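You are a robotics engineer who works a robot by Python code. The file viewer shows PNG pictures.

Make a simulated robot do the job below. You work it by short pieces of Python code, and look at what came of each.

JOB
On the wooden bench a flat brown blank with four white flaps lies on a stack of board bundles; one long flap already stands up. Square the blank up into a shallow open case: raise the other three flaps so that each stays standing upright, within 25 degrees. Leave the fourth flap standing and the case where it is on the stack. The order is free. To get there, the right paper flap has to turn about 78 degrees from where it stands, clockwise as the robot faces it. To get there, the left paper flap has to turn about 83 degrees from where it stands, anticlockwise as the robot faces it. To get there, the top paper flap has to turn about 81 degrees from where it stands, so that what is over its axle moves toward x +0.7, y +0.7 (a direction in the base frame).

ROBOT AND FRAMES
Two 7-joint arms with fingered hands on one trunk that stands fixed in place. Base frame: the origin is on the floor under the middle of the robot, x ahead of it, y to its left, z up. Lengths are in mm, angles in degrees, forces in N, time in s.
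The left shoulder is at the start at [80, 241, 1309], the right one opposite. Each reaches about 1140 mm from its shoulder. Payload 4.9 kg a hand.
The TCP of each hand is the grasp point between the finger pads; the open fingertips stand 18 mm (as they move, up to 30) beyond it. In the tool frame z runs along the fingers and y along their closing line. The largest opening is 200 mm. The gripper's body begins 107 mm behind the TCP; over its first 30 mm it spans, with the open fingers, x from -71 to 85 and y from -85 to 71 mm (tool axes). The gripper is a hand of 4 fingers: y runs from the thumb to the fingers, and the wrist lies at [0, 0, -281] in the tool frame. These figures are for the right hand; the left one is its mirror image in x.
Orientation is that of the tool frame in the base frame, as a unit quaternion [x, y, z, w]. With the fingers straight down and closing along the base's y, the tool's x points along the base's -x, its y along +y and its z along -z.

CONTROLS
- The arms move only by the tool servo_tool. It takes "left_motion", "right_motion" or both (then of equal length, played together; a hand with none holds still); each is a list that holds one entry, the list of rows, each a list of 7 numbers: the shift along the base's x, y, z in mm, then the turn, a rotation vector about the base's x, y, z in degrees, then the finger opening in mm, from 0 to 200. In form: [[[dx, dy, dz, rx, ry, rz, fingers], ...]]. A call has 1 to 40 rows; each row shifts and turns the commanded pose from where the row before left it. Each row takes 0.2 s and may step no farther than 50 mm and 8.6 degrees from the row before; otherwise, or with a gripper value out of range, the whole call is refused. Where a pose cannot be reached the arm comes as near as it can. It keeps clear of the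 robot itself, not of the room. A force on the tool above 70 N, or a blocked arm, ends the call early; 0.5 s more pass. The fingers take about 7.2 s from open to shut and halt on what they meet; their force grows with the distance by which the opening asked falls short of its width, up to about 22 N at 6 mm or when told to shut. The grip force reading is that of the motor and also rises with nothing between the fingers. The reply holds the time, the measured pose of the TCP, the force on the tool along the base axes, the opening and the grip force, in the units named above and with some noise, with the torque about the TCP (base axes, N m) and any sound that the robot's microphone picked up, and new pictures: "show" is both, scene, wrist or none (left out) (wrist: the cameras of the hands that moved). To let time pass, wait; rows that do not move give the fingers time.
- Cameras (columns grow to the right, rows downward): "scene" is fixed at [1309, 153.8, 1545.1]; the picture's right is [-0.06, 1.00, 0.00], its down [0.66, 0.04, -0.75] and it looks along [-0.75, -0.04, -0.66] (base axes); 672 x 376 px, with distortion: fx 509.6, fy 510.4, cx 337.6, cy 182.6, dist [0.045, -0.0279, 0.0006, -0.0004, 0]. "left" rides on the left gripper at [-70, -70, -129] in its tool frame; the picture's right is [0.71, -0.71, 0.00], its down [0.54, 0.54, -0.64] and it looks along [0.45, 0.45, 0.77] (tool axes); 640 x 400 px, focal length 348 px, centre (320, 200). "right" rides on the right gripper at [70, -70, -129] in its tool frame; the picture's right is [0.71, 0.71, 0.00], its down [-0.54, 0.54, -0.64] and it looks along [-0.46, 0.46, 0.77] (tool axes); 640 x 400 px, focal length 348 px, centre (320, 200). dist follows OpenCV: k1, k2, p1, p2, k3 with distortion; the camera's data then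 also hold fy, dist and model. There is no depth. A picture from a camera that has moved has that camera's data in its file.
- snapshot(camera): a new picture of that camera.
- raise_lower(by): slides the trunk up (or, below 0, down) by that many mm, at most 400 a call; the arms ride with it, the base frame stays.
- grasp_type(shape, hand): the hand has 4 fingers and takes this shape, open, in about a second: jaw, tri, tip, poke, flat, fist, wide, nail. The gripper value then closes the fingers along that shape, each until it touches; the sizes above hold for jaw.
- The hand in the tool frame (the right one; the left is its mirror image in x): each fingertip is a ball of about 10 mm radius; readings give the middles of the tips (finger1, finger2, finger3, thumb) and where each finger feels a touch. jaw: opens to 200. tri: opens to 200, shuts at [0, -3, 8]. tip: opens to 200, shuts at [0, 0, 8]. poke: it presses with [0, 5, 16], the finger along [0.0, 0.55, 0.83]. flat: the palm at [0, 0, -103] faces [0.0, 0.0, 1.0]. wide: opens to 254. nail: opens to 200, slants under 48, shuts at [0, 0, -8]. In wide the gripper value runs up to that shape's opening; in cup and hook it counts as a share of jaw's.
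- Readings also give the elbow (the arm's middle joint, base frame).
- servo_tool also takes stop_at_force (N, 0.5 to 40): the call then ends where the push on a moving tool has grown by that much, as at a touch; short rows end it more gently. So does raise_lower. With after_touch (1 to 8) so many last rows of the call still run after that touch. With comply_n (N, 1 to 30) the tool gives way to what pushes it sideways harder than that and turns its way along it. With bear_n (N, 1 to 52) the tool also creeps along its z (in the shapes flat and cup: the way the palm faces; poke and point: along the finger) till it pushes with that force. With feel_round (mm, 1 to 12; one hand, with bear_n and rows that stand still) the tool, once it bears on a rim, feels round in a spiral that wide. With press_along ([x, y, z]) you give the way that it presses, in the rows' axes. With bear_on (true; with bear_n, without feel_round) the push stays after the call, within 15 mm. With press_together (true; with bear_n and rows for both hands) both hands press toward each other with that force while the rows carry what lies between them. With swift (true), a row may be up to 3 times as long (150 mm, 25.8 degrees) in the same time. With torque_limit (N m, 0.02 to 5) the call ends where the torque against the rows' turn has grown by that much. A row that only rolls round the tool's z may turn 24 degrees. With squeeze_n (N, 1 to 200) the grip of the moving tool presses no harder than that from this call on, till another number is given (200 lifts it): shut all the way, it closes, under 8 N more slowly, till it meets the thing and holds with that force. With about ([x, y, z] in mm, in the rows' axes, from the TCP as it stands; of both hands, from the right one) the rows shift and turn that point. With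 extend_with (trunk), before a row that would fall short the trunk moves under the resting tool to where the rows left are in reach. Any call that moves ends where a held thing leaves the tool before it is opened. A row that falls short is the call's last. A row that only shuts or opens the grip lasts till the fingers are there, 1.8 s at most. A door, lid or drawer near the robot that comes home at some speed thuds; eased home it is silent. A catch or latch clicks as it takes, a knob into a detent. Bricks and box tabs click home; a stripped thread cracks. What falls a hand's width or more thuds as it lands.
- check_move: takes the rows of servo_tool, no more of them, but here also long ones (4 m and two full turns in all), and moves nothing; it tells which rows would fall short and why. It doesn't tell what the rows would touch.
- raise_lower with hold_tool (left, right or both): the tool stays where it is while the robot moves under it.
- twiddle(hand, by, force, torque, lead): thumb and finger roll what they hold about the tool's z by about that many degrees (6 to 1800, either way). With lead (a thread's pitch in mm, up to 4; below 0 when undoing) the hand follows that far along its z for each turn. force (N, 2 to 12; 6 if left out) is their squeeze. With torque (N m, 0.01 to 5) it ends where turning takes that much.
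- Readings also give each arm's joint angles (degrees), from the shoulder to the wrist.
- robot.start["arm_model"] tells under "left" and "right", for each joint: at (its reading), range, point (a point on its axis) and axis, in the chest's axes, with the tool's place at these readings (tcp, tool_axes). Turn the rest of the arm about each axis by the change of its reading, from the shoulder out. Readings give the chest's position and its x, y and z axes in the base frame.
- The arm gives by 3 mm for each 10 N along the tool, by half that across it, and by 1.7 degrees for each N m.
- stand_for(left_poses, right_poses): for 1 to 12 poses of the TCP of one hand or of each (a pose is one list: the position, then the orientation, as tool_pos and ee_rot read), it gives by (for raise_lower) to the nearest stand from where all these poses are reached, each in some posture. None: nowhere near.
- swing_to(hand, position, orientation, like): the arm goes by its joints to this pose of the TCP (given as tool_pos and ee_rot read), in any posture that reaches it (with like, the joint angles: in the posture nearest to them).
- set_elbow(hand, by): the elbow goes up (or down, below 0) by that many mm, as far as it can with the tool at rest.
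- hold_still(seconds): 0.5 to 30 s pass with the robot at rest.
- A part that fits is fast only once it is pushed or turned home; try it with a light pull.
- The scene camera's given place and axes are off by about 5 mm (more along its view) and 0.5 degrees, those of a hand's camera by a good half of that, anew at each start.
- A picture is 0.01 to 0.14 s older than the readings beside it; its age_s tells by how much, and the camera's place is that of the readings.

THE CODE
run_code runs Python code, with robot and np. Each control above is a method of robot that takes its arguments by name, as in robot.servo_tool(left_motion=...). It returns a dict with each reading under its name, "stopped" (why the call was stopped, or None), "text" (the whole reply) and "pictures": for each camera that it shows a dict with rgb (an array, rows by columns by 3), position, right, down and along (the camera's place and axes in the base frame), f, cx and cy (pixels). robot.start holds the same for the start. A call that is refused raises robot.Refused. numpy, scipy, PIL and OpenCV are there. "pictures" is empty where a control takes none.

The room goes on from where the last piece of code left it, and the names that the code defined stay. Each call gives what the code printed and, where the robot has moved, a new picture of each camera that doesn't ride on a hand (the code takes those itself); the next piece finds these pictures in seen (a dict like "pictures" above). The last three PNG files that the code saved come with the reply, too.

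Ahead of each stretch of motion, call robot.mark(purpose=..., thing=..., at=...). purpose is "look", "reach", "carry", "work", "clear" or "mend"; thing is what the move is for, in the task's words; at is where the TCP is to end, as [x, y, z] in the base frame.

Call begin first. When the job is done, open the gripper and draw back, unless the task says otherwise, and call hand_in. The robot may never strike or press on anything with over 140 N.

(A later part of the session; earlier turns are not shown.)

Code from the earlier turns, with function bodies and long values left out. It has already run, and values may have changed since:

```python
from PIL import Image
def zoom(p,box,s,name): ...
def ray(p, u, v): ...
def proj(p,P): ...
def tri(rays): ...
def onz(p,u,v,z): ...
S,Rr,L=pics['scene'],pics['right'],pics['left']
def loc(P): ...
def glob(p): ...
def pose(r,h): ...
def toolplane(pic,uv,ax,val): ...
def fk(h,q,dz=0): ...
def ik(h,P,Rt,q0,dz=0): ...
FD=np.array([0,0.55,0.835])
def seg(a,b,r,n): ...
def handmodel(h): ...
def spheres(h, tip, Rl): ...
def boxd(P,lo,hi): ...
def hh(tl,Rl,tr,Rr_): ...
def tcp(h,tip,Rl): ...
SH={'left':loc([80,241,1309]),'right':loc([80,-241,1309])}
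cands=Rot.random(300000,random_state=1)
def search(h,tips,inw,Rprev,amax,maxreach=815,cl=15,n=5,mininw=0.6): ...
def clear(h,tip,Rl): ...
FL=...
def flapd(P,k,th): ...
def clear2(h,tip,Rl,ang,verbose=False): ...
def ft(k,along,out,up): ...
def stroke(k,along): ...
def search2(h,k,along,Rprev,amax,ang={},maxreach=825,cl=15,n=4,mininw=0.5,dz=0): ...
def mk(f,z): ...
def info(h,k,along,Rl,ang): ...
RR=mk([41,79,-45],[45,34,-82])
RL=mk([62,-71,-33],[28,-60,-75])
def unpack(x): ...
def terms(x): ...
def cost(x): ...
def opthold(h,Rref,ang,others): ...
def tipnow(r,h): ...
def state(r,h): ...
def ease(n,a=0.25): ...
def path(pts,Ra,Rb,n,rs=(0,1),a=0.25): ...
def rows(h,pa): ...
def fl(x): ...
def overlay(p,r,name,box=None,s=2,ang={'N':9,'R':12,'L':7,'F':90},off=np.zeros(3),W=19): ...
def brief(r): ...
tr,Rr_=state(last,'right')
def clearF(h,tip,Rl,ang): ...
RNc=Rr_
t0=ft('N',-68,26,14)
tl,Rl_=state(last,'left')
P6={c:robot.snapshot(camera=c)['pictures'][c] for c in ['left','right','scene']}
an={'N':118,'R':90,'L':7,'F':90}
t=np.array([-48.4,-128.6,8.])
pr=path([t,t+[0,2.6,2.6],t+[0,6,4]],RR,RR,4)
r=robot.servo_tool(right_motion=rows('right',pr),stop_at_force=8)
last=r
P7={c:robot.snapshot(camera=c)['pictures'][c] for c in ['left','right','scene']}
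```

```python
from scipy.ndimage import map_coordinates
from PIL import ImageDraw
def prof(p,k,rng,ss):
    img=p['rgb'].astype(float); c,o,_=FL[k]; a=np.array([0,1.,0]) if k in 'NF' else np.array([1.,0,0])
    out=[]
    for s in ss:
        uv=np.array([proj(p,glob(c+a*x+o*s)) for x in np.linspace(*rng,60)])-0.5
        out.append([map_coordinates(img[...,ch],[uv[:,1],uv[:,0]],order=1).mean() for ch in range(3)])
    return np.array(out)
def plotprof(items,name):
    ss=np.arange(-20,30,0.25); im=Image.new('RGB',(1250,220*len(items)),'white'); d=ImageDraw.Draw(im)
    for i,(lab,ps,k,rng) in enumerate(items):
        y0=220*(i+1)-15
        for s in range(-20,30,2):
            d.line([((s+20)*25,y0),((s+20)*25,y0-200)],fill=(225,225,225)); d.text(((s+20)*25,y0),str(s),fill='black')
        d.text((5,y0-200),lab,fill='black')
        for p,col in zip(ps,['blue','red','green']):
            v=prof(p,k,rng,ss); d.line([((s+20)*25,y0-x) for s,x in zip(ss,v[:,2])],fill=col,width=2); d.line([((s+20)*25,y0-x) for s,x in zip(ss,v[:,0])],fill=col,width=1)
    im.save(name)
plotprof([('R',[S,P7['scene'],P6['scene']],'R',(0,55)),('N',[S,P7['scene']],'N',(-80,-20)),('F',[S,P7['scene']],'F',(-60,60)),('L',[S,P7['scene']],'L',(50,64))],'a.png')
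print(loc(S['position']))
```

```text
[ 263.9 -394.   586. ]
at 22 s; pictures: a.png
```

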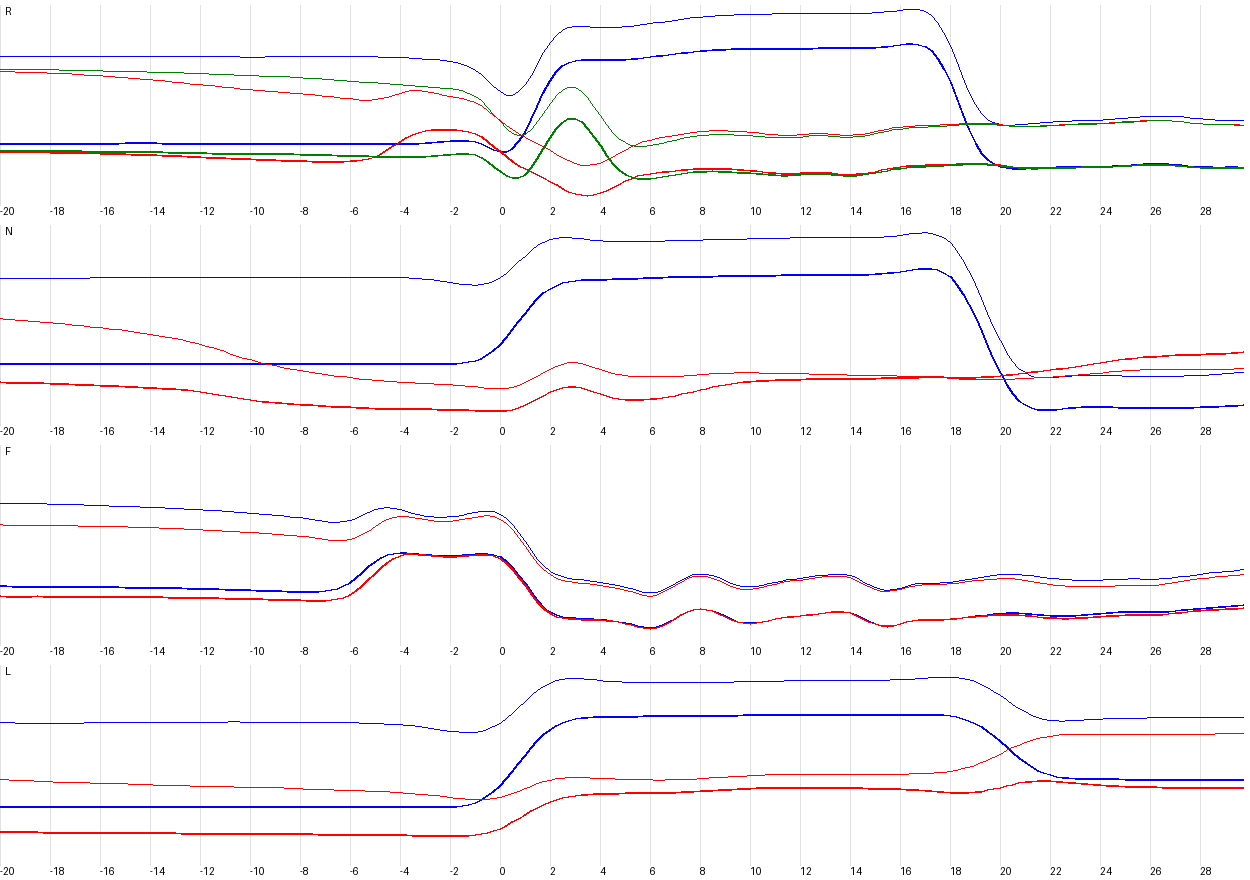

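```python
tl,Rl_=state(last,'left')
f=cands.apply(FD); res=[]
for V_ in [-70,-60,-48]:
    ta,tb=np.array([-55,V_,15.]),np.array([-75,V_,15.])
    W=cands.apply([0,0,-289])+ta; rch=np.linalg.norm(W-SH['right'],axis=1)
    al=np.degrees(np.arctan2(-f[:,2],f[:,0]))
    an_=np.degrees((cands*RR.inv()).magnitude())
    idx=np.where((al>72)&(al<120)&(f[:,2]<-0.4)&(rch<838)&(an_<60))[0]
    for i in idx:
        R_=cands[int(i)]
        c=min(clear2('right',ta,R_,{'N':115,'R':90}),clear2('right',tb,R_,{'N':90,'R':90}))
        if c<10: continue
        g=hh(tl,Rl_,ta,R_)
        res.append((min(c,g*0.6)-an_[i]*0.1,V_,i,c,g,an_[i],al[i],rch[i]))
res.sort(reverse=True)
for x in res[:15]: print(np.array(x),cands[int(x[2])].apply(FD)*100,cands[int(x[2])].apply([0,0,100]))
```

```text
[    19.7    -70.  287996.      21.7     35.9     18.6     73.4    829.4] [ 15.8  83.4 -52.9] [ 33.7  39.6 -85.4]
[    18.9    -70.  263275.      21.1     36.6     21.4     77.1    832.6] [ 12.4  83.2 -54. ] [ 32.6  39.8 -85.7]
[    17.9    -70.  228850.      20.6     35.4     26.7     83.3    832.8] [  6.9  80.7 -58.6] [ 31.   37.2 -87.5]
[    17.5    -70.  204422.      20.8     33.1     22.9     75.3    816.7] [ 14.8  81.  -56.7] [ 37.1  36.5 -85.4]
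[    17.3    -70.  138013.      19.5     43.2     21.5     75.6    837.6] [ 12.4  86.6 -48.4] [ 34.1  45.6 -82.2]
[    17.3    -60.  138013.      19.5     34.2     21.5     75.6    832.9] [ 12.4  86.6 -48.4] [ 34.1  45.6 -82.2]
[    17.2    -70.  222753.      21.9     32.7     24.7     82.6    836. ] [  7.7  80.1 -59.4] [ 28.8  35.6 -88.9]
[    17.1    -70.  261774.      19.8     36.      26.8     80.2    822.5] [  9.9  81.  -57.8] [ 35.4  37.6 -85.6]
[    17.     -70.  257537.      19.3     40.      23.4     75.1    824.4] [ 13.7  84.6 -51.5] [ 37.6  42.5 -82.3]
[    16.8    -70.  184218.      20.      32.4     26.4     74.2    801. ] [ 16.6  79.1 -58.8] [ 42.3  34.3 -83.9]
[   16.7   -70.  76789.     18.8    46.6    21.     72.3   837.5] [ 14.2  88.4 -44.5] [ 36.2  48.6 -79.5]
[    16.3    -60.  299741.      18.6     32.8     23.6     72.     813.8] [ 16.   85.5 -49.3] [ 41.1  44.  -79.9]
[    16.3    -70.  299741.      18.6     41.7     23.6     72.     818.6] [ 16.   85.5 -49.3] [ 41.1  44.  -79.9]
[    16.3    -60.  257537.      19.3     31.      23.4     75.1    819.8] [ 13.7  84.6 -51.5] [ 37.6  42.5 -82.3]
[    16.1    -70.  246879.      18.3     46.3     22.6     74.2    835.8] [ 12.9  87.9 -45.8] [ 36.6  48.1 -79.7]
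at 22 s; pictures: none, as the robot has not moved
```

```python
RP=mk([8,82,-57],[32,38.5,-86.5])
ts=[]
for i in range(6): 
    rr_=robot.snapshot(camera='right'); 
    if 'right_tool_pos' in rr_: ts.append(state(rr_,'right')[0])
print(ts, rr_.keys())
t=np.mean(ts,0) if ts else state(last,'right')[0]; print(t, np.degrees((state(last,'right')[1]*RR.inv()).as_rotvec()))
pa=path([t,t+[0,1.3,1.5]],RR,RR,2)
t1=pa[-1][0]
pb=path([t1,t1+[0,-3,12],t1+[0,2,29],(-48,-95,44),(-49,-72,32),(-52,-68,16)],RR,RP,14,rs=(0.1,0.85),a=0.2)
an={'N':115,'R':90,'L':7,'F':90}
print([round(clear2('right',*x,an)) for x in pb]);print([round(clearF('right',*x,an)) for x in pb]);print([round(hh(tl,Rl_,*x)) for x in pb])
print(robot.check_move(right_motion=rows('right',pa+pb[1:]))['text'])
```

```text
[] dict_keys(['stopped', 'text', 'taken', 'pictures'])
[ -48.  -123.3   12.8] [ 0.2 -0.3 -0.5]
[22, 23, 26, 30, 35, 37, 36, 34, 34, 32, 29, 26, 23, 20, 19]
[-2, -1, 0, 3, 10, 13, 12, 14, 18, 21, 21, 18, 12, 7, 5]
[87, 88, 90, 93, 94, 92, 85, 76, 68, 58, 49, 43, 38, 35, 35]
every row is in reach
right fingertips at the last pose, as now bent (base frame): [[839.0, 113.0, 1002.0], [826.0, 152.0, 1026.0], [872.0, 165.0, 1030.0], [854.0, 162.0, 975.0]]
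at 22 s; pictures: scene
```

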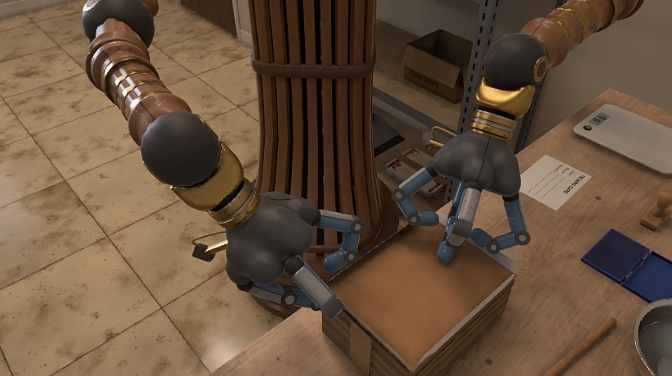

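```python
robot.mark(purpose='work',thing='right paper flap',at=fl(tcp('right',*pa[-1])[0]))
r=robot.servo_tool(right_motion=rows('right',pa)); brief(r)
robot.mark(purpose='mend',thing='top paper flap (folded too far in)',at=fl(tcp('right',np.array([-74,-68,16.]),RP)[0]))
r=robot.servo_tool(right_motion=rows('right',pb)); last=r; brief(r)
t=tipnow(r,'right')
if r['stopped'] is None and np.linalg.norm(t-pb[-1][0])<6:
    t=(t+pb[-1][0])/2
    pc=path([t,(-73.5,t[1],15.5)],RP,RP,7)
    r=robot.servo_tool(right_motion=rows('right',pc),stop_at_force=8); last=r; brief(r)
P8={c:robot.snapshot(camera=c)['pictures'][c] for c in ['left','right','scene']}; r8=r
an={'N':90,'R':90,'L':7,'F':90}
overlay(P8['left'],r,'b.png',ang=an,off=np.array([-1,3,-1.5]));zoom(P8['scene'],(290,180,540,376),5,'c.png')
plotprof([('R',[P7['scene'],P8['scene']],'R',(0,55)),('N',[P7['scene'],P8['scene']],'N',(10,30)),('F',[S,P8['scene']],'F',(-60,60))],'a.png')
```

```text
t 22.8 stopped None
right tip [ -48.7 -122.6   13.6] th [0.8, -1.9, 8.1] F [0.1, -0.4, -0.4] None M [-0.03, 0.01, 0.02]
left tip [-2.3 57.1  8.3] th [0.1, 0.1, 8.0] F [-0.8, 0.1, 4.2] None M [0.01, -0.05, -0.02]
['left_still pressing with: 5', 'left_touch: [-, -, -, [5.6, -0.8, 19.0]]']
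t 26.0 stopped None
right tip [-51.7 -67.5  14.6] th [0.8, -1.9, 8.1] F [-0.1, 0.2, -0.6] None M [0.01, 0.02, 0.0]
left tip [-2.3 57.1  8.3] th [0.1, 0.1, 8.0] F [-0.7, 0.5, 5.0] None M [0.0, -0.04, -0.01]
['left_still pressing with: 5', 'left_touch: [-, -, -, [6.0, -1.5, 18.7]]']
t 28.0 stopped None
right tip [-72.5 -68.1  16.2] th [0.8, -1.9, 8.1] F [-0.3, 0.0, -1.0] None M [-0.01, -0.04, -0.02]
left tip [-2.8 57.6  8.5] th [0.2, -0.4, 7.0] F [-1.1, 0.3, 3.8] None M [0.0, 0.0, -0.01]
['left_still pressing with: 5', 'left_touch: [-, -, -, [5.8, 0.0, 18.7]]']
at 28 s; pictures: scene, b.png, c.png, a.png
```

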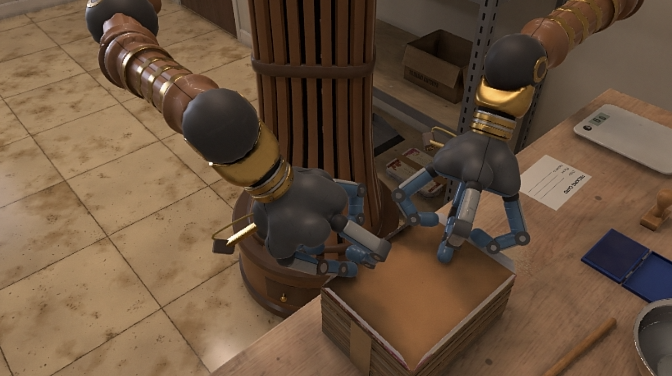

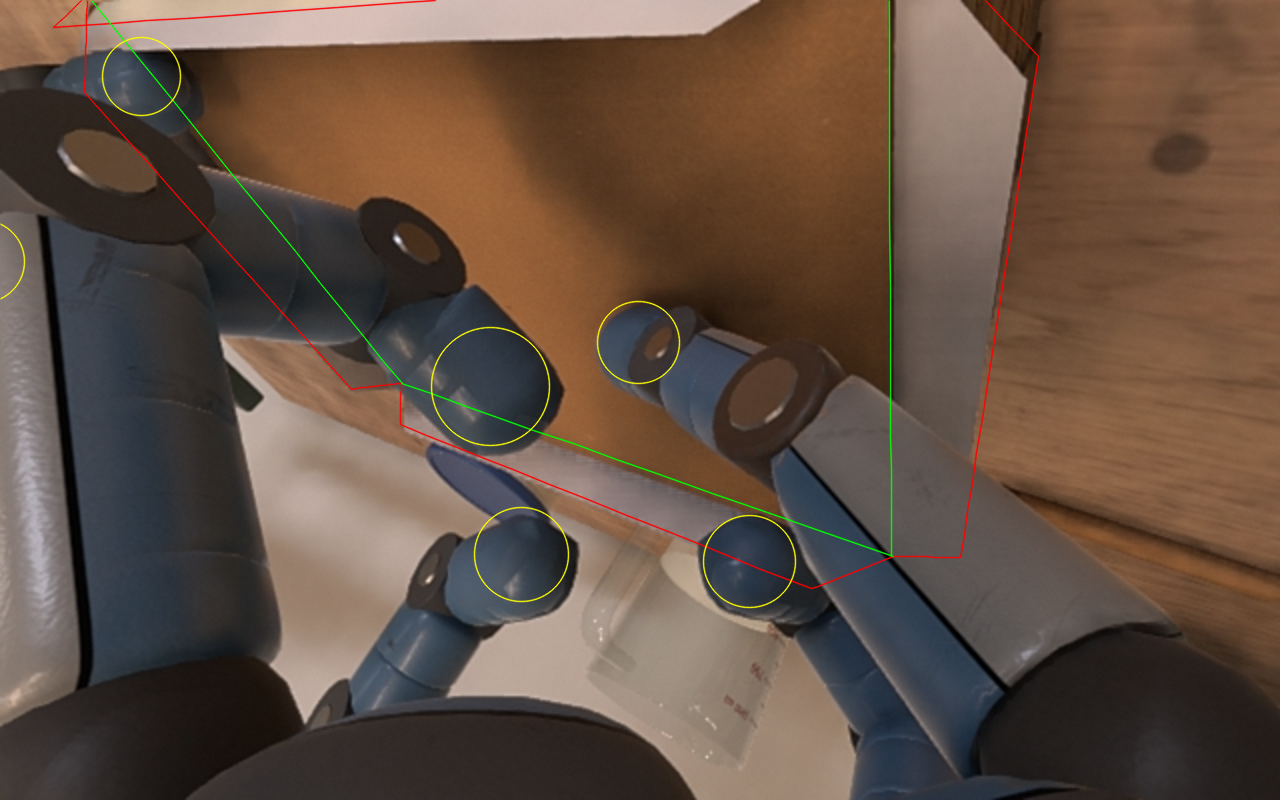

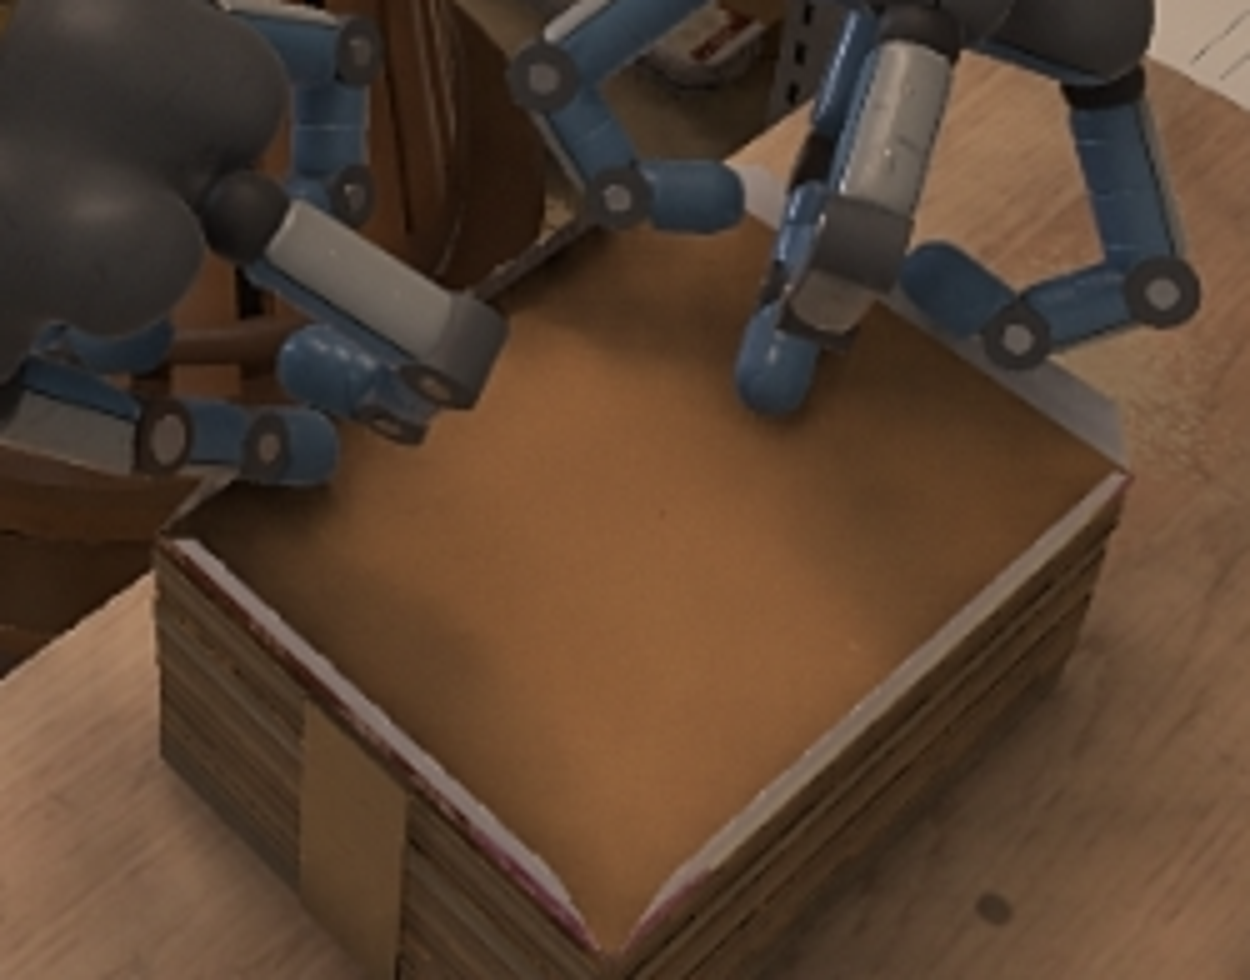

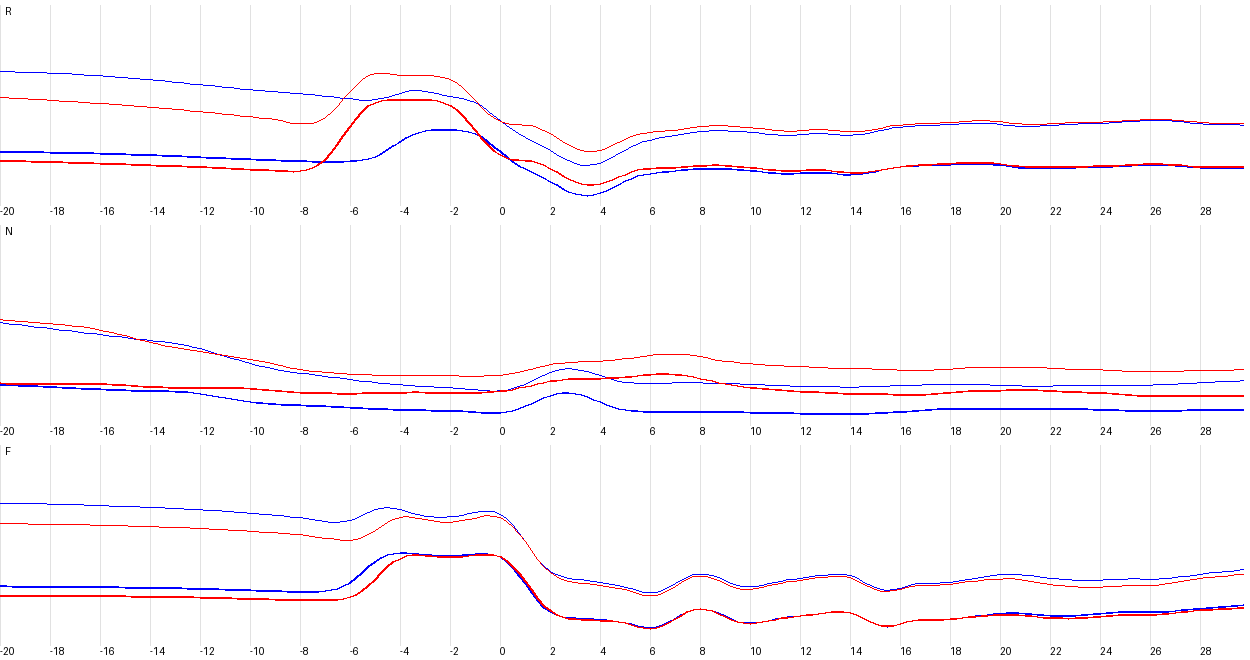

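```python
def avgscene(n=6):
    ps=[robot.snapshot(camera='scene')['pictures']['scene'] for i in range(n)]
    p=dict(ps[0]); p['rgb']=np.mean([q['rgb'] for q in ps],0).round().astype(np.uint8); return p
S8=avgscene()
def bright(p,g=1.7):
    q=dict(p); q['rgb']=(255*(p['rgb']/255.)**(1/g)).astype(np.uint8); return q
overlay(bright(S8),None,'c.png',(310,210,420,300),10,ang=an,W=18)
overlay(P8['right'],r8,'b.png',ang=an,off=np.array([-1,3,-1.5]),W=18)
ss=np.arange(-2,14,0.5); v=prof(S8,'N',(10,30),ss)
print([(float(s),round(x)) for s,x in zip(ss,v[:,2])])
```

```text
[(-2.0, 33), (-1.5, 33), (-1.0, 33), (-0.5, 33), (0.0, 34), (0.5, 36), (1.0, 39), (1.5, 42), (2.0, 45), (2.5, 46), (3.0, 47), (3.5, 47), (4.0, 47), (4.5, 48), (5.0, 49), (5.5, 50), (6.0, 51), (6.5, 52), (7.0, 51), (7.5, 49), (8.0, 47), (8.5, 44), (9.0, 42), (9.5, 40), (10.0, 38), (10.5, 37), (11.0, 36), (11.5, 35), (12.0, 34), (12.5, 34), (13.0, 33), (13.5, 32)]
at 28 s; pictures: c.png, b.png
```

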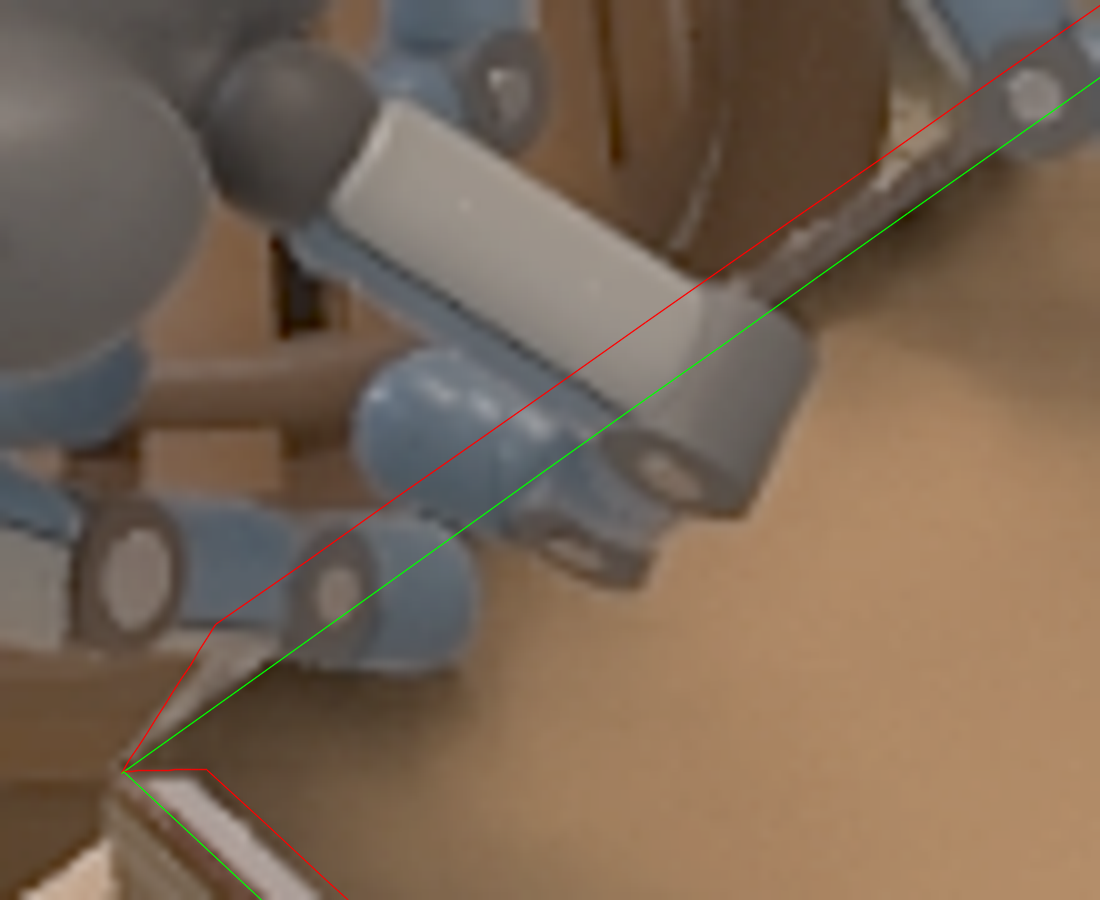

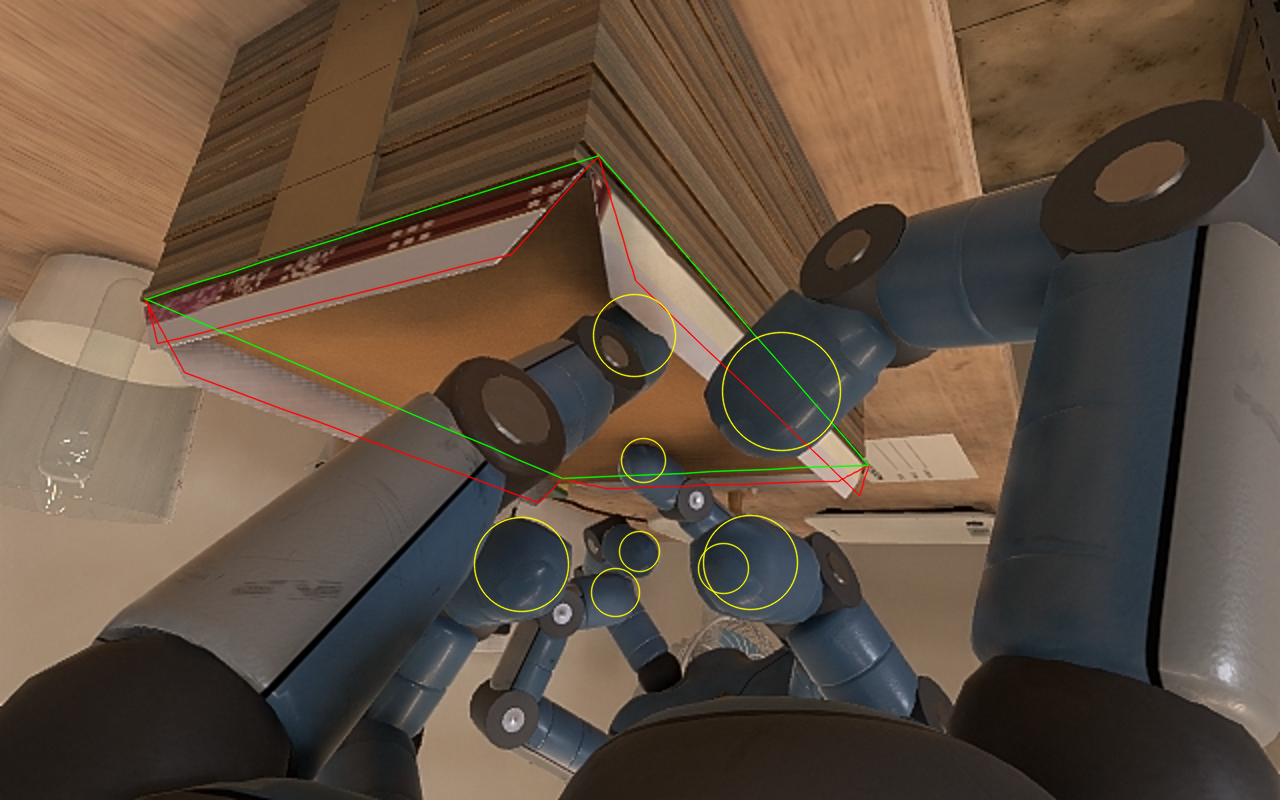

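```python
t=np.array([-73,-68,16.])
pc=path([t,t+[-3,0,0]],RP,RP,3)
robot.mark(purpose='mend',thing='top paper flap (folded too far in)',at=fl(tcp('right',*pc[-1])[0]))
r=robot.servo_tool(right_motion=rows('right',pc)); last=r; brief(r)
P9={c:robot.snapshot(camera=c)['pictures'][c] for c in ['left','right']}; P9['scene']=avgscene(3); r9=r
overlay(P9['right'],r,'b.png',ang=an,off=np.array([0,3,-1.5]),W=18)
plotprof([('R',[P8['scene'],P9['scene']],'R',(0,55)),('N',[S8,P9['scene']],'N',(10,30))],'a.png')
tRH,RRH=opthold('right',RP,{'N':92,'R':90},[(stroke('L',-5)[2][0],RL)])
print(clearF('right',tRH,RRH,{'N':92,'R':90}))
for U_ in [-60,-45,-30,-15]:
    print(U_,[round(clear2('right',(U_,V_,10),RP,{'N':92,'R':90})) for V_ in [-60,-50,-40,-30]])
```

```text
t 28.9 stopped None
right tip [-76.9 -67.   18.1] th [0.8, -1.9, 8.1] F [-0.3, -0.5, 0.3] None M [0.04, -0.02, -0.02]
left tip [-2.  56.7  9.5] th [0.3, 1.5, 6.8] F [-1.5, 0.4, 5.8] None M [0.01, -0.05, -0.01]
['left_still pressing with: 5', 'left_touch: [-, -, -, [6.8, 0.2, 19.0]]']
right [ 11.2 -29.1 -31.8  -6.   22.3] [16.3 18.9 19.8] [ -8.4  38.9 -91.7] [ 33.9   0.1 -94.1] (array([  -9.3,   80.3,  -77.2,   42.5,   72.1,  -71.6, -129.3]), np.float64(0.006628223620144422))
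[ 16.3 104.3  16.3  18.2  75.8  47.5] [24 24 20  8 20 36]
-0.5
-60 [14, 14, 14, 14]
-45 [4, 4, 4, 4]
-30 [-6, -6, -6, -6]
-15 [-8, -8, -8, -8]
at 29 s; pictures: scene, b.png, a.png
```

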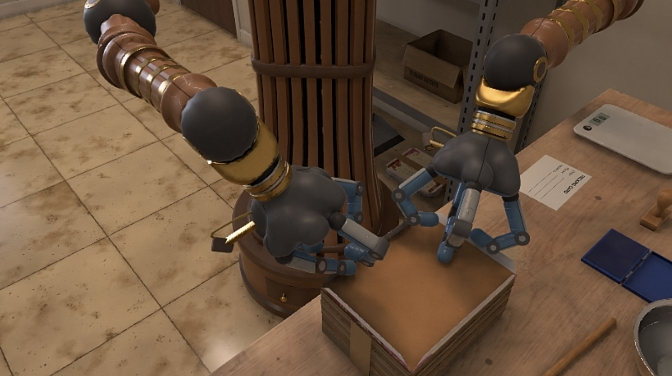

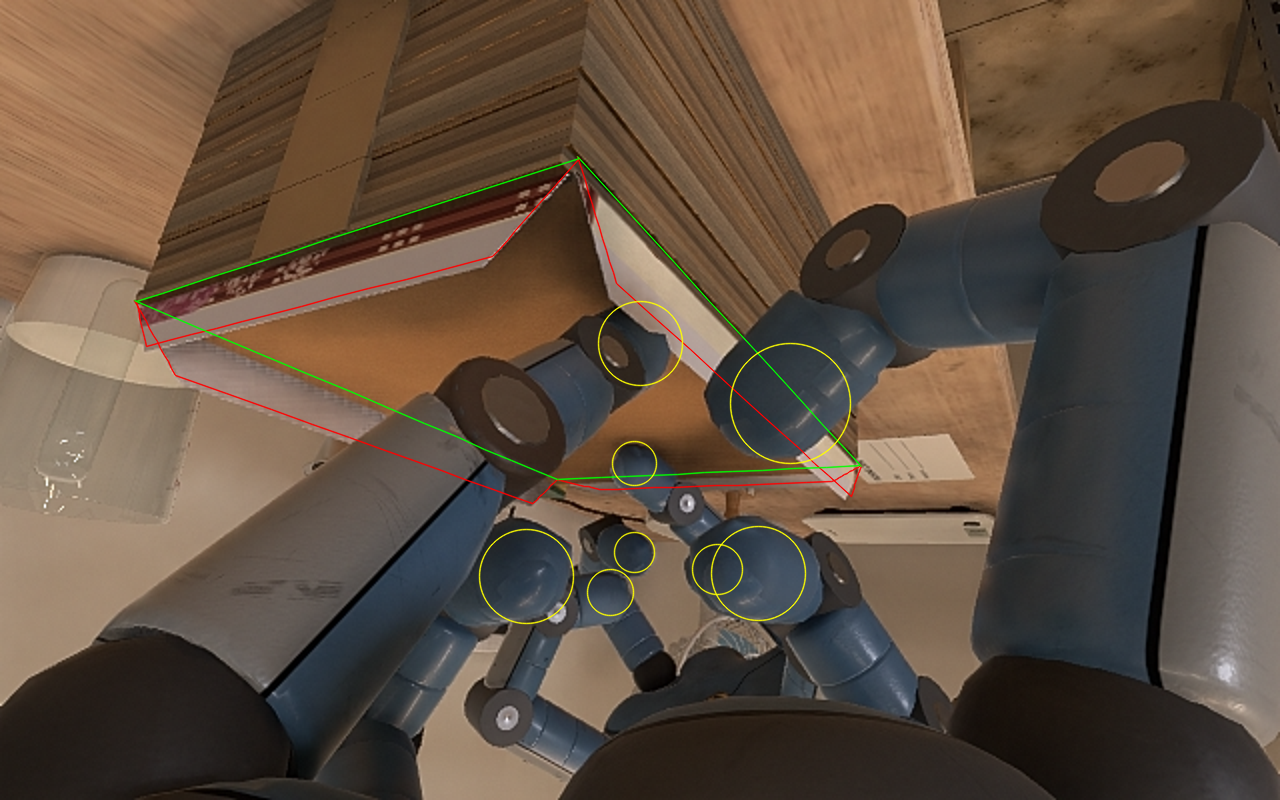

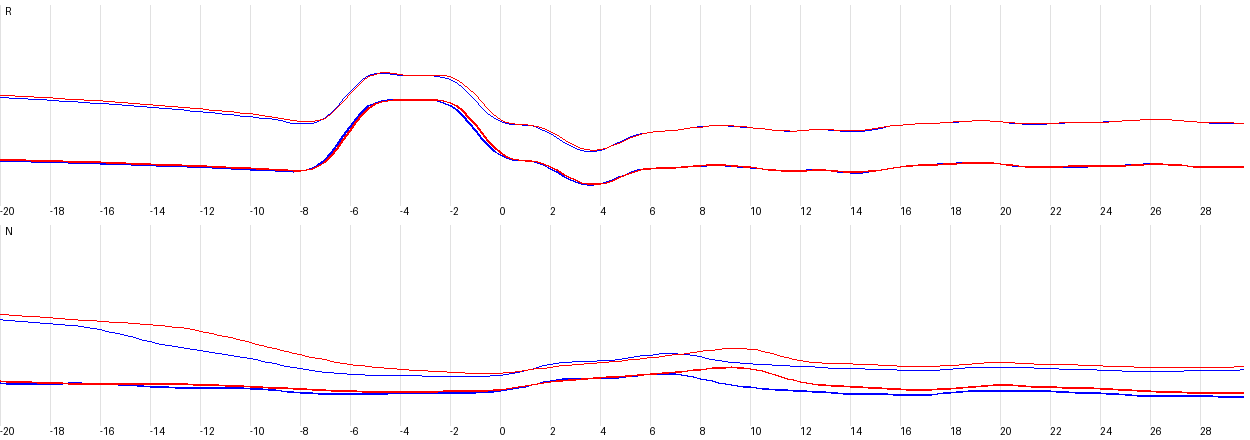

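```python
an={'N':92,'R':90,'L':7,'F':90}
tl,Rl_=state(last,'left'); print(tl)
t=np.array([-76.3,-67.6,16.7])
ph=path([t,(-68,-61,15.5),(-64,-54,11)],RP,RP,4)
print([round(clear2('right',*x,an)) for x in ph],[round(clearF('right',*x,an)) for x in ph],[round(hh(tl,Rl_,*x)) for x in ph])
print(robot.check_move(right_motion=rows('right',ph))['text'])
OFF=np.array([0,4,-1.5])
pl=path([tl,(-3,70,26),(-4,120,32),(-5,155,20),(-5,160,-2),(-5,150,-15),(-5,137,-17)],Rl_,RL,17,rs=(0.1,0.7),a=0.2)
print([round(clear2('left',x[0]-OFF,x[1],an)) for x in pl]);print([round(clearF('left',x[0]-OFF,x[1],an)) for x in pl]);print([round(hh(*x,*ph[-1])) for x in pl])
print(robot.check_move(left_motion=rows('left',pl))['text'])
```

```text
[-2.9 56.5  7.4]
[28, 27, 24, 20, 18] [-5, -2, 3, 3, 0] [43, 40, 34, 28, 24]
every row is in reach
right fingertips at the last pose, as now bent (base frame): [[821.0, 114.0, 996.0], [808.0, 153.0, 1020.0], [854.0, 166.0, 1025.0], [836.0, 163.0, 970.0]]
[16, 18, 24, 32, 33, 33, 35, 41, 49, 52, 52, 51, 40, 28, 18, 16, 16, 17]
[-2, 0, 6, 13, 18, 20, 22, 21, 20, 16, 15, 15, 13, 13, 10, 7, 5, 4]
[24, 24, 25, 29, 35, 44, 54, 65, 76, 87, 97, 103, 106, 108, 102, 96, 91, 89]
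every row is in reach
left fingertips at the last pose, as now bent (base frame): [[716.0, 319.0, 988.0], [741.0, 359.0, 996.0], [713.0, 383.0, 966.0], [743.0, 341.0, 942.0]]
at 29 s; pictures: scene
```

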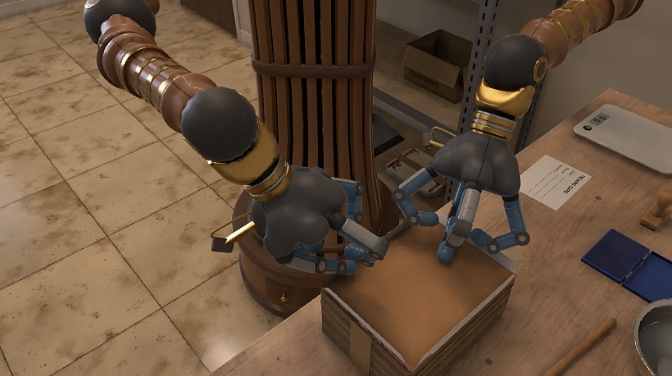

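```python
ph=path([t,(-68,-61,16.7),(-64,-54,16.7)],RP,RP,4)
robot.mark(purpose='work',thing='brown blank (hold it down)',at=fl(tcp('right',np.array([-64,-54,9.]),RP)[0]))
rw=[rows('right',ph)[0]+[[0]*7]*4]
r=robot.servo_tool(right_motion=rw,bear_n=4,press_along=[0,0,-1],bear_on=True); last=r; brief(r)
if r['stopped'] is None:
    tl2,Rl_=state(last,'left'); tl=(tl+tl2)/2-[0,0,1]
    pl=path([tl,(-3,70,26),(-4,120,32),(-5,155,20),(-5,160,-2),(-5,150,-15),(-5,138,-17)],Rl_,RL,17,rs=(0.1,0.7),a=0.2)
    robot.mark(purpose='reach',thing='left paper flap',at=fl(tcp('left',*pl[-1])[0]))
    r=robot.servo_tool(left_motion=rows('left',pl)); last=r; brief(r)
PA={c:robot.snapshot(camera=c)['pictures'][c] for c in ['left','right','scene']}
overlay(PA['left'],r,'a.png',ang=an,off=np.array([0,3,-1.5]),W=18);overlay(PA['right'],r,'b.png',ang=an,off=np.array([0,3,-1.5]),W=18);zoom(PA['scene'],(290,150,560,376),4,'c.png')
```

```text
t 31.1 stopped None
right tip [-64.3 -52.4  12. ] th [-0.7, 0.5, 6.9] F [0.6, 0.4, 3.5] [1.08, -0.51, 3.51] M [0.03, -0.02, 0.03]
left tip [-2.1 56.1  8.7] th [0.0, 1.4, 8.0] F [-0.5, -0.7, 5.2] [-0.79, 0.07, 5.69] M [-0.02, -0.01, 0.01]
['left_still pressing with: 5', 'left_touch: [-, -, -, [5.8, 0.2, 18.7]]', 'right_still pressing with: 4', 'right_touch: [-, -, -, [5.5, -0.2, 18.8]]']
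t 34.8 stopped None
right tip [-64.9 -52.7  12.4] th [0.2, 0.3, 6.3] F [-0.5, -0.3, 2.8] None M [0.0, 0.02, -0.03]
left tip [ -3.9 139.  -17.5] th [-0.6, 0.5, 8.5] F [-0.1, 0.0, 1.1] None M [-0.05, 0.02, -0.03]
['right_still pressing with: 4', 'right_touch: [-, -, -, [6.0, -0.7, 19.0]]']
at 35 s; pictures: scene, a.png, b.png, c.png
```

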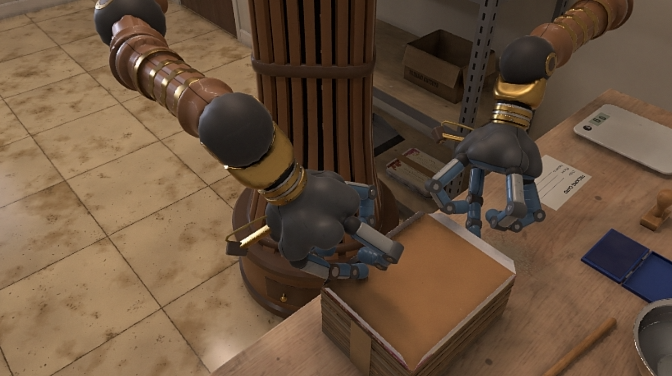

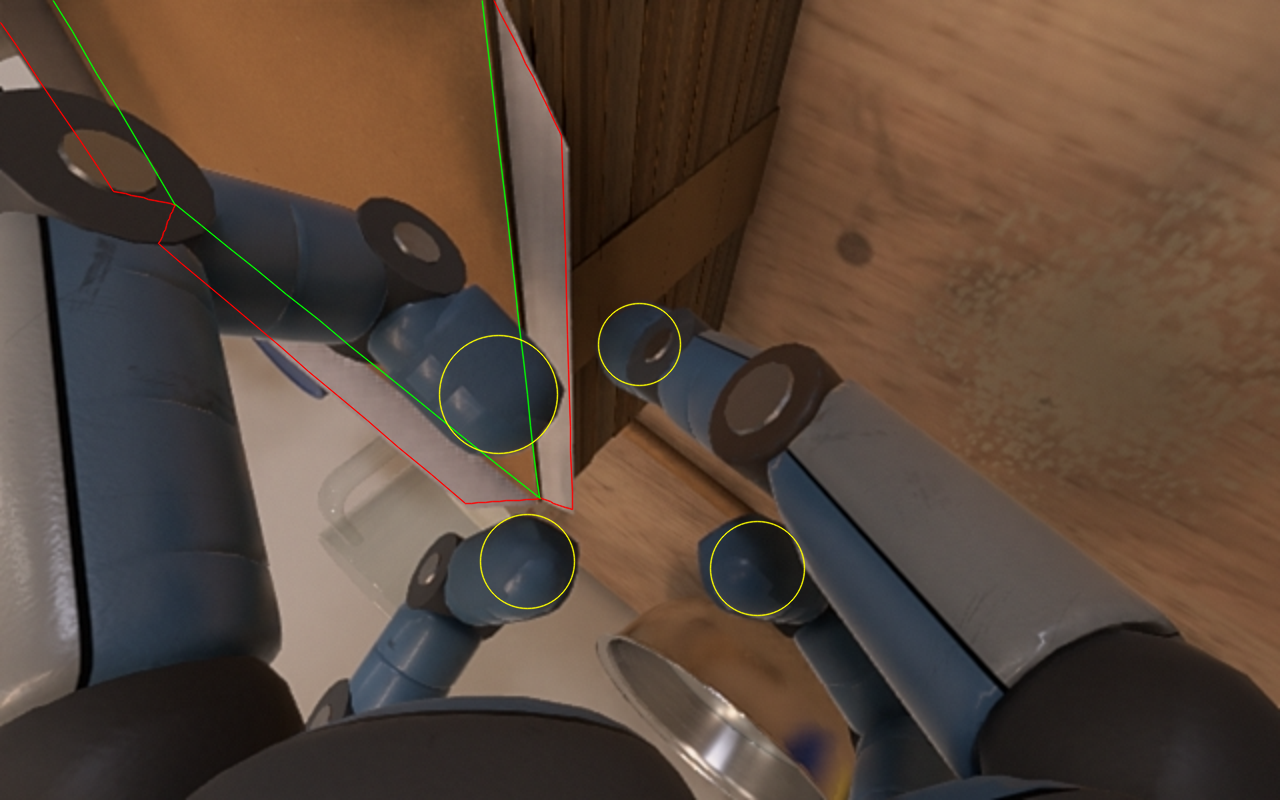

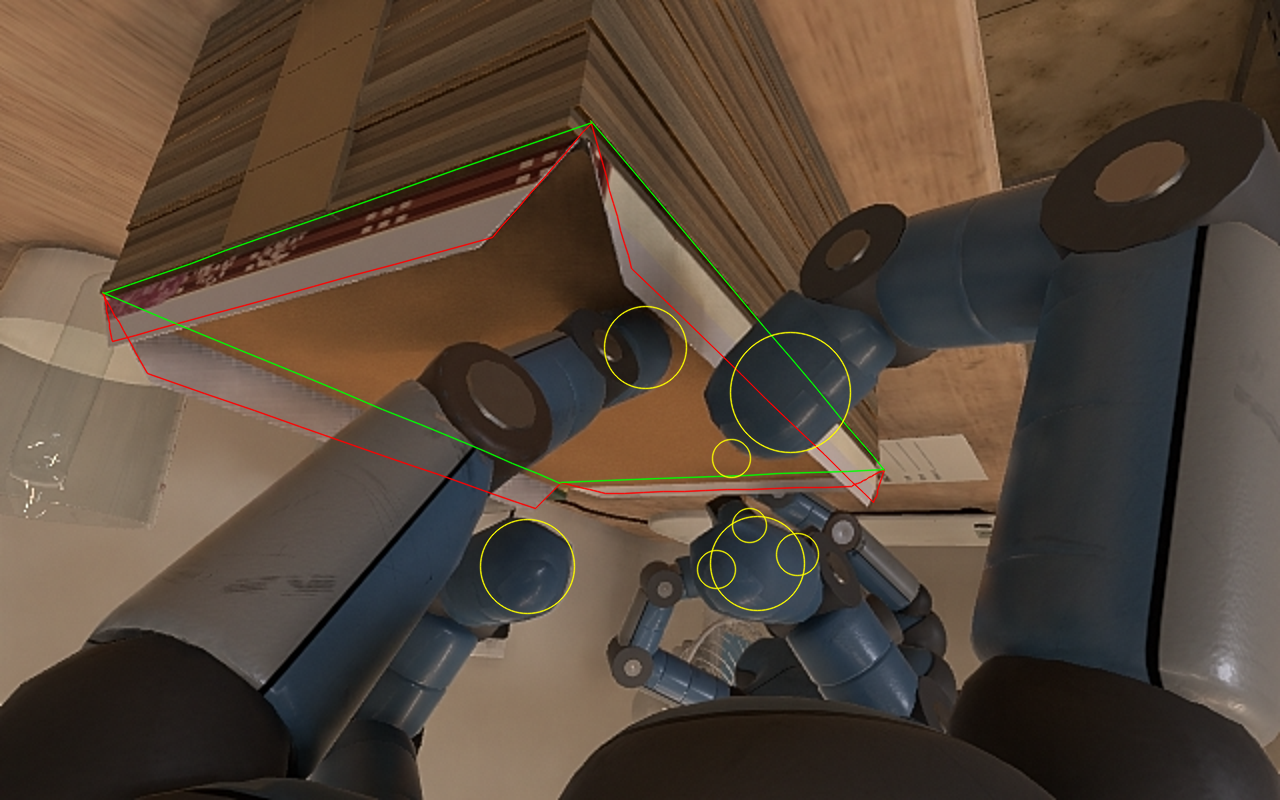

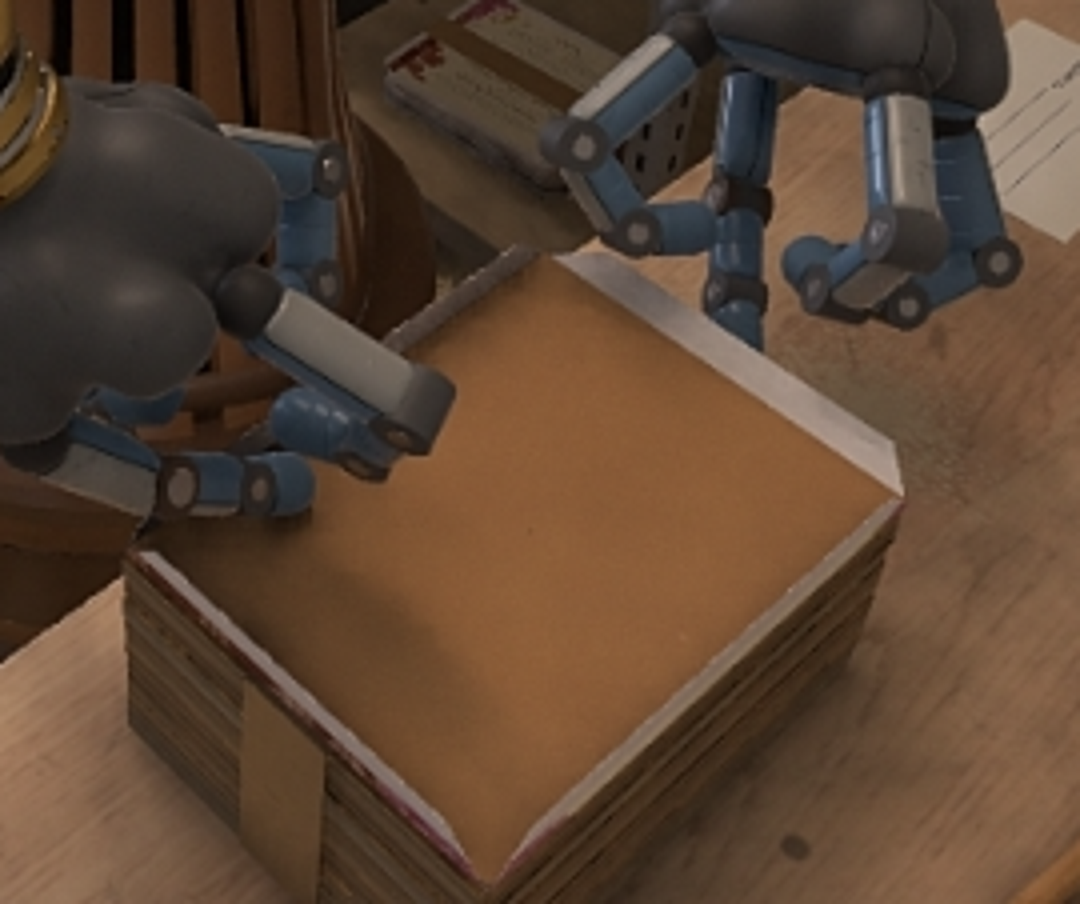

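```python
pl=path([(-4.3,138.6,-17.3),(-4.3,135.5,-7),(-4.3,134,2),(-4.3,132,7),(-4.3,129.5,9.5)],RL,RL,10)
robot.mark(purpose='work',thing='left paper flap',at=fl(tcp('left',*pl[-1])[0]))
r=robot.servo_tool(left_motion=rows('left',pl),stop_at_force=8); last=r; brief(r)
PB={c:robot.snapshot(camera=c)['pictures'][c] for c in ['left','right']}; PB['scene']=avgscene(3)
an={'N':90,'R':90,'L':90,'F':90}
overlay(PB['left'],r,'b.png',ang=an,off=np.array([0,3.7,-1.5]),W=18);zoom(PB['scene'],(290,150,560,376),4,'c.png')
plotprof([('L',[S,PB['scene']],'L',(20,60)),('R',[P9['scene'],PB['scene']],'R',(0,55)),('N',[PA['scene'],PB['scene']],'N',(40,90)),('F',[S,PB['scene']],'F',(-60,60))],'a.png')
```

```text
t 37.3 stopped None
right tip [-62. -53.  11.] th [-0.1, -0.3, 8.4] F [-0.9, 0.0, 3.7] None M [0.04, -0.01, 0.02]
left tip [ -4.  129.9  10.3] th [-0.6, 0.5, 8.5] F [-0.5, 0.4, 0.2] None M [-0.05, 0.0, 0.0]
['right_still pressing with: 4', 'right_touch: [-, -, -, [5.7, -1.1, 18.8]]']
at 37 s; pictures: scene, b.png, c.png, a.png
```

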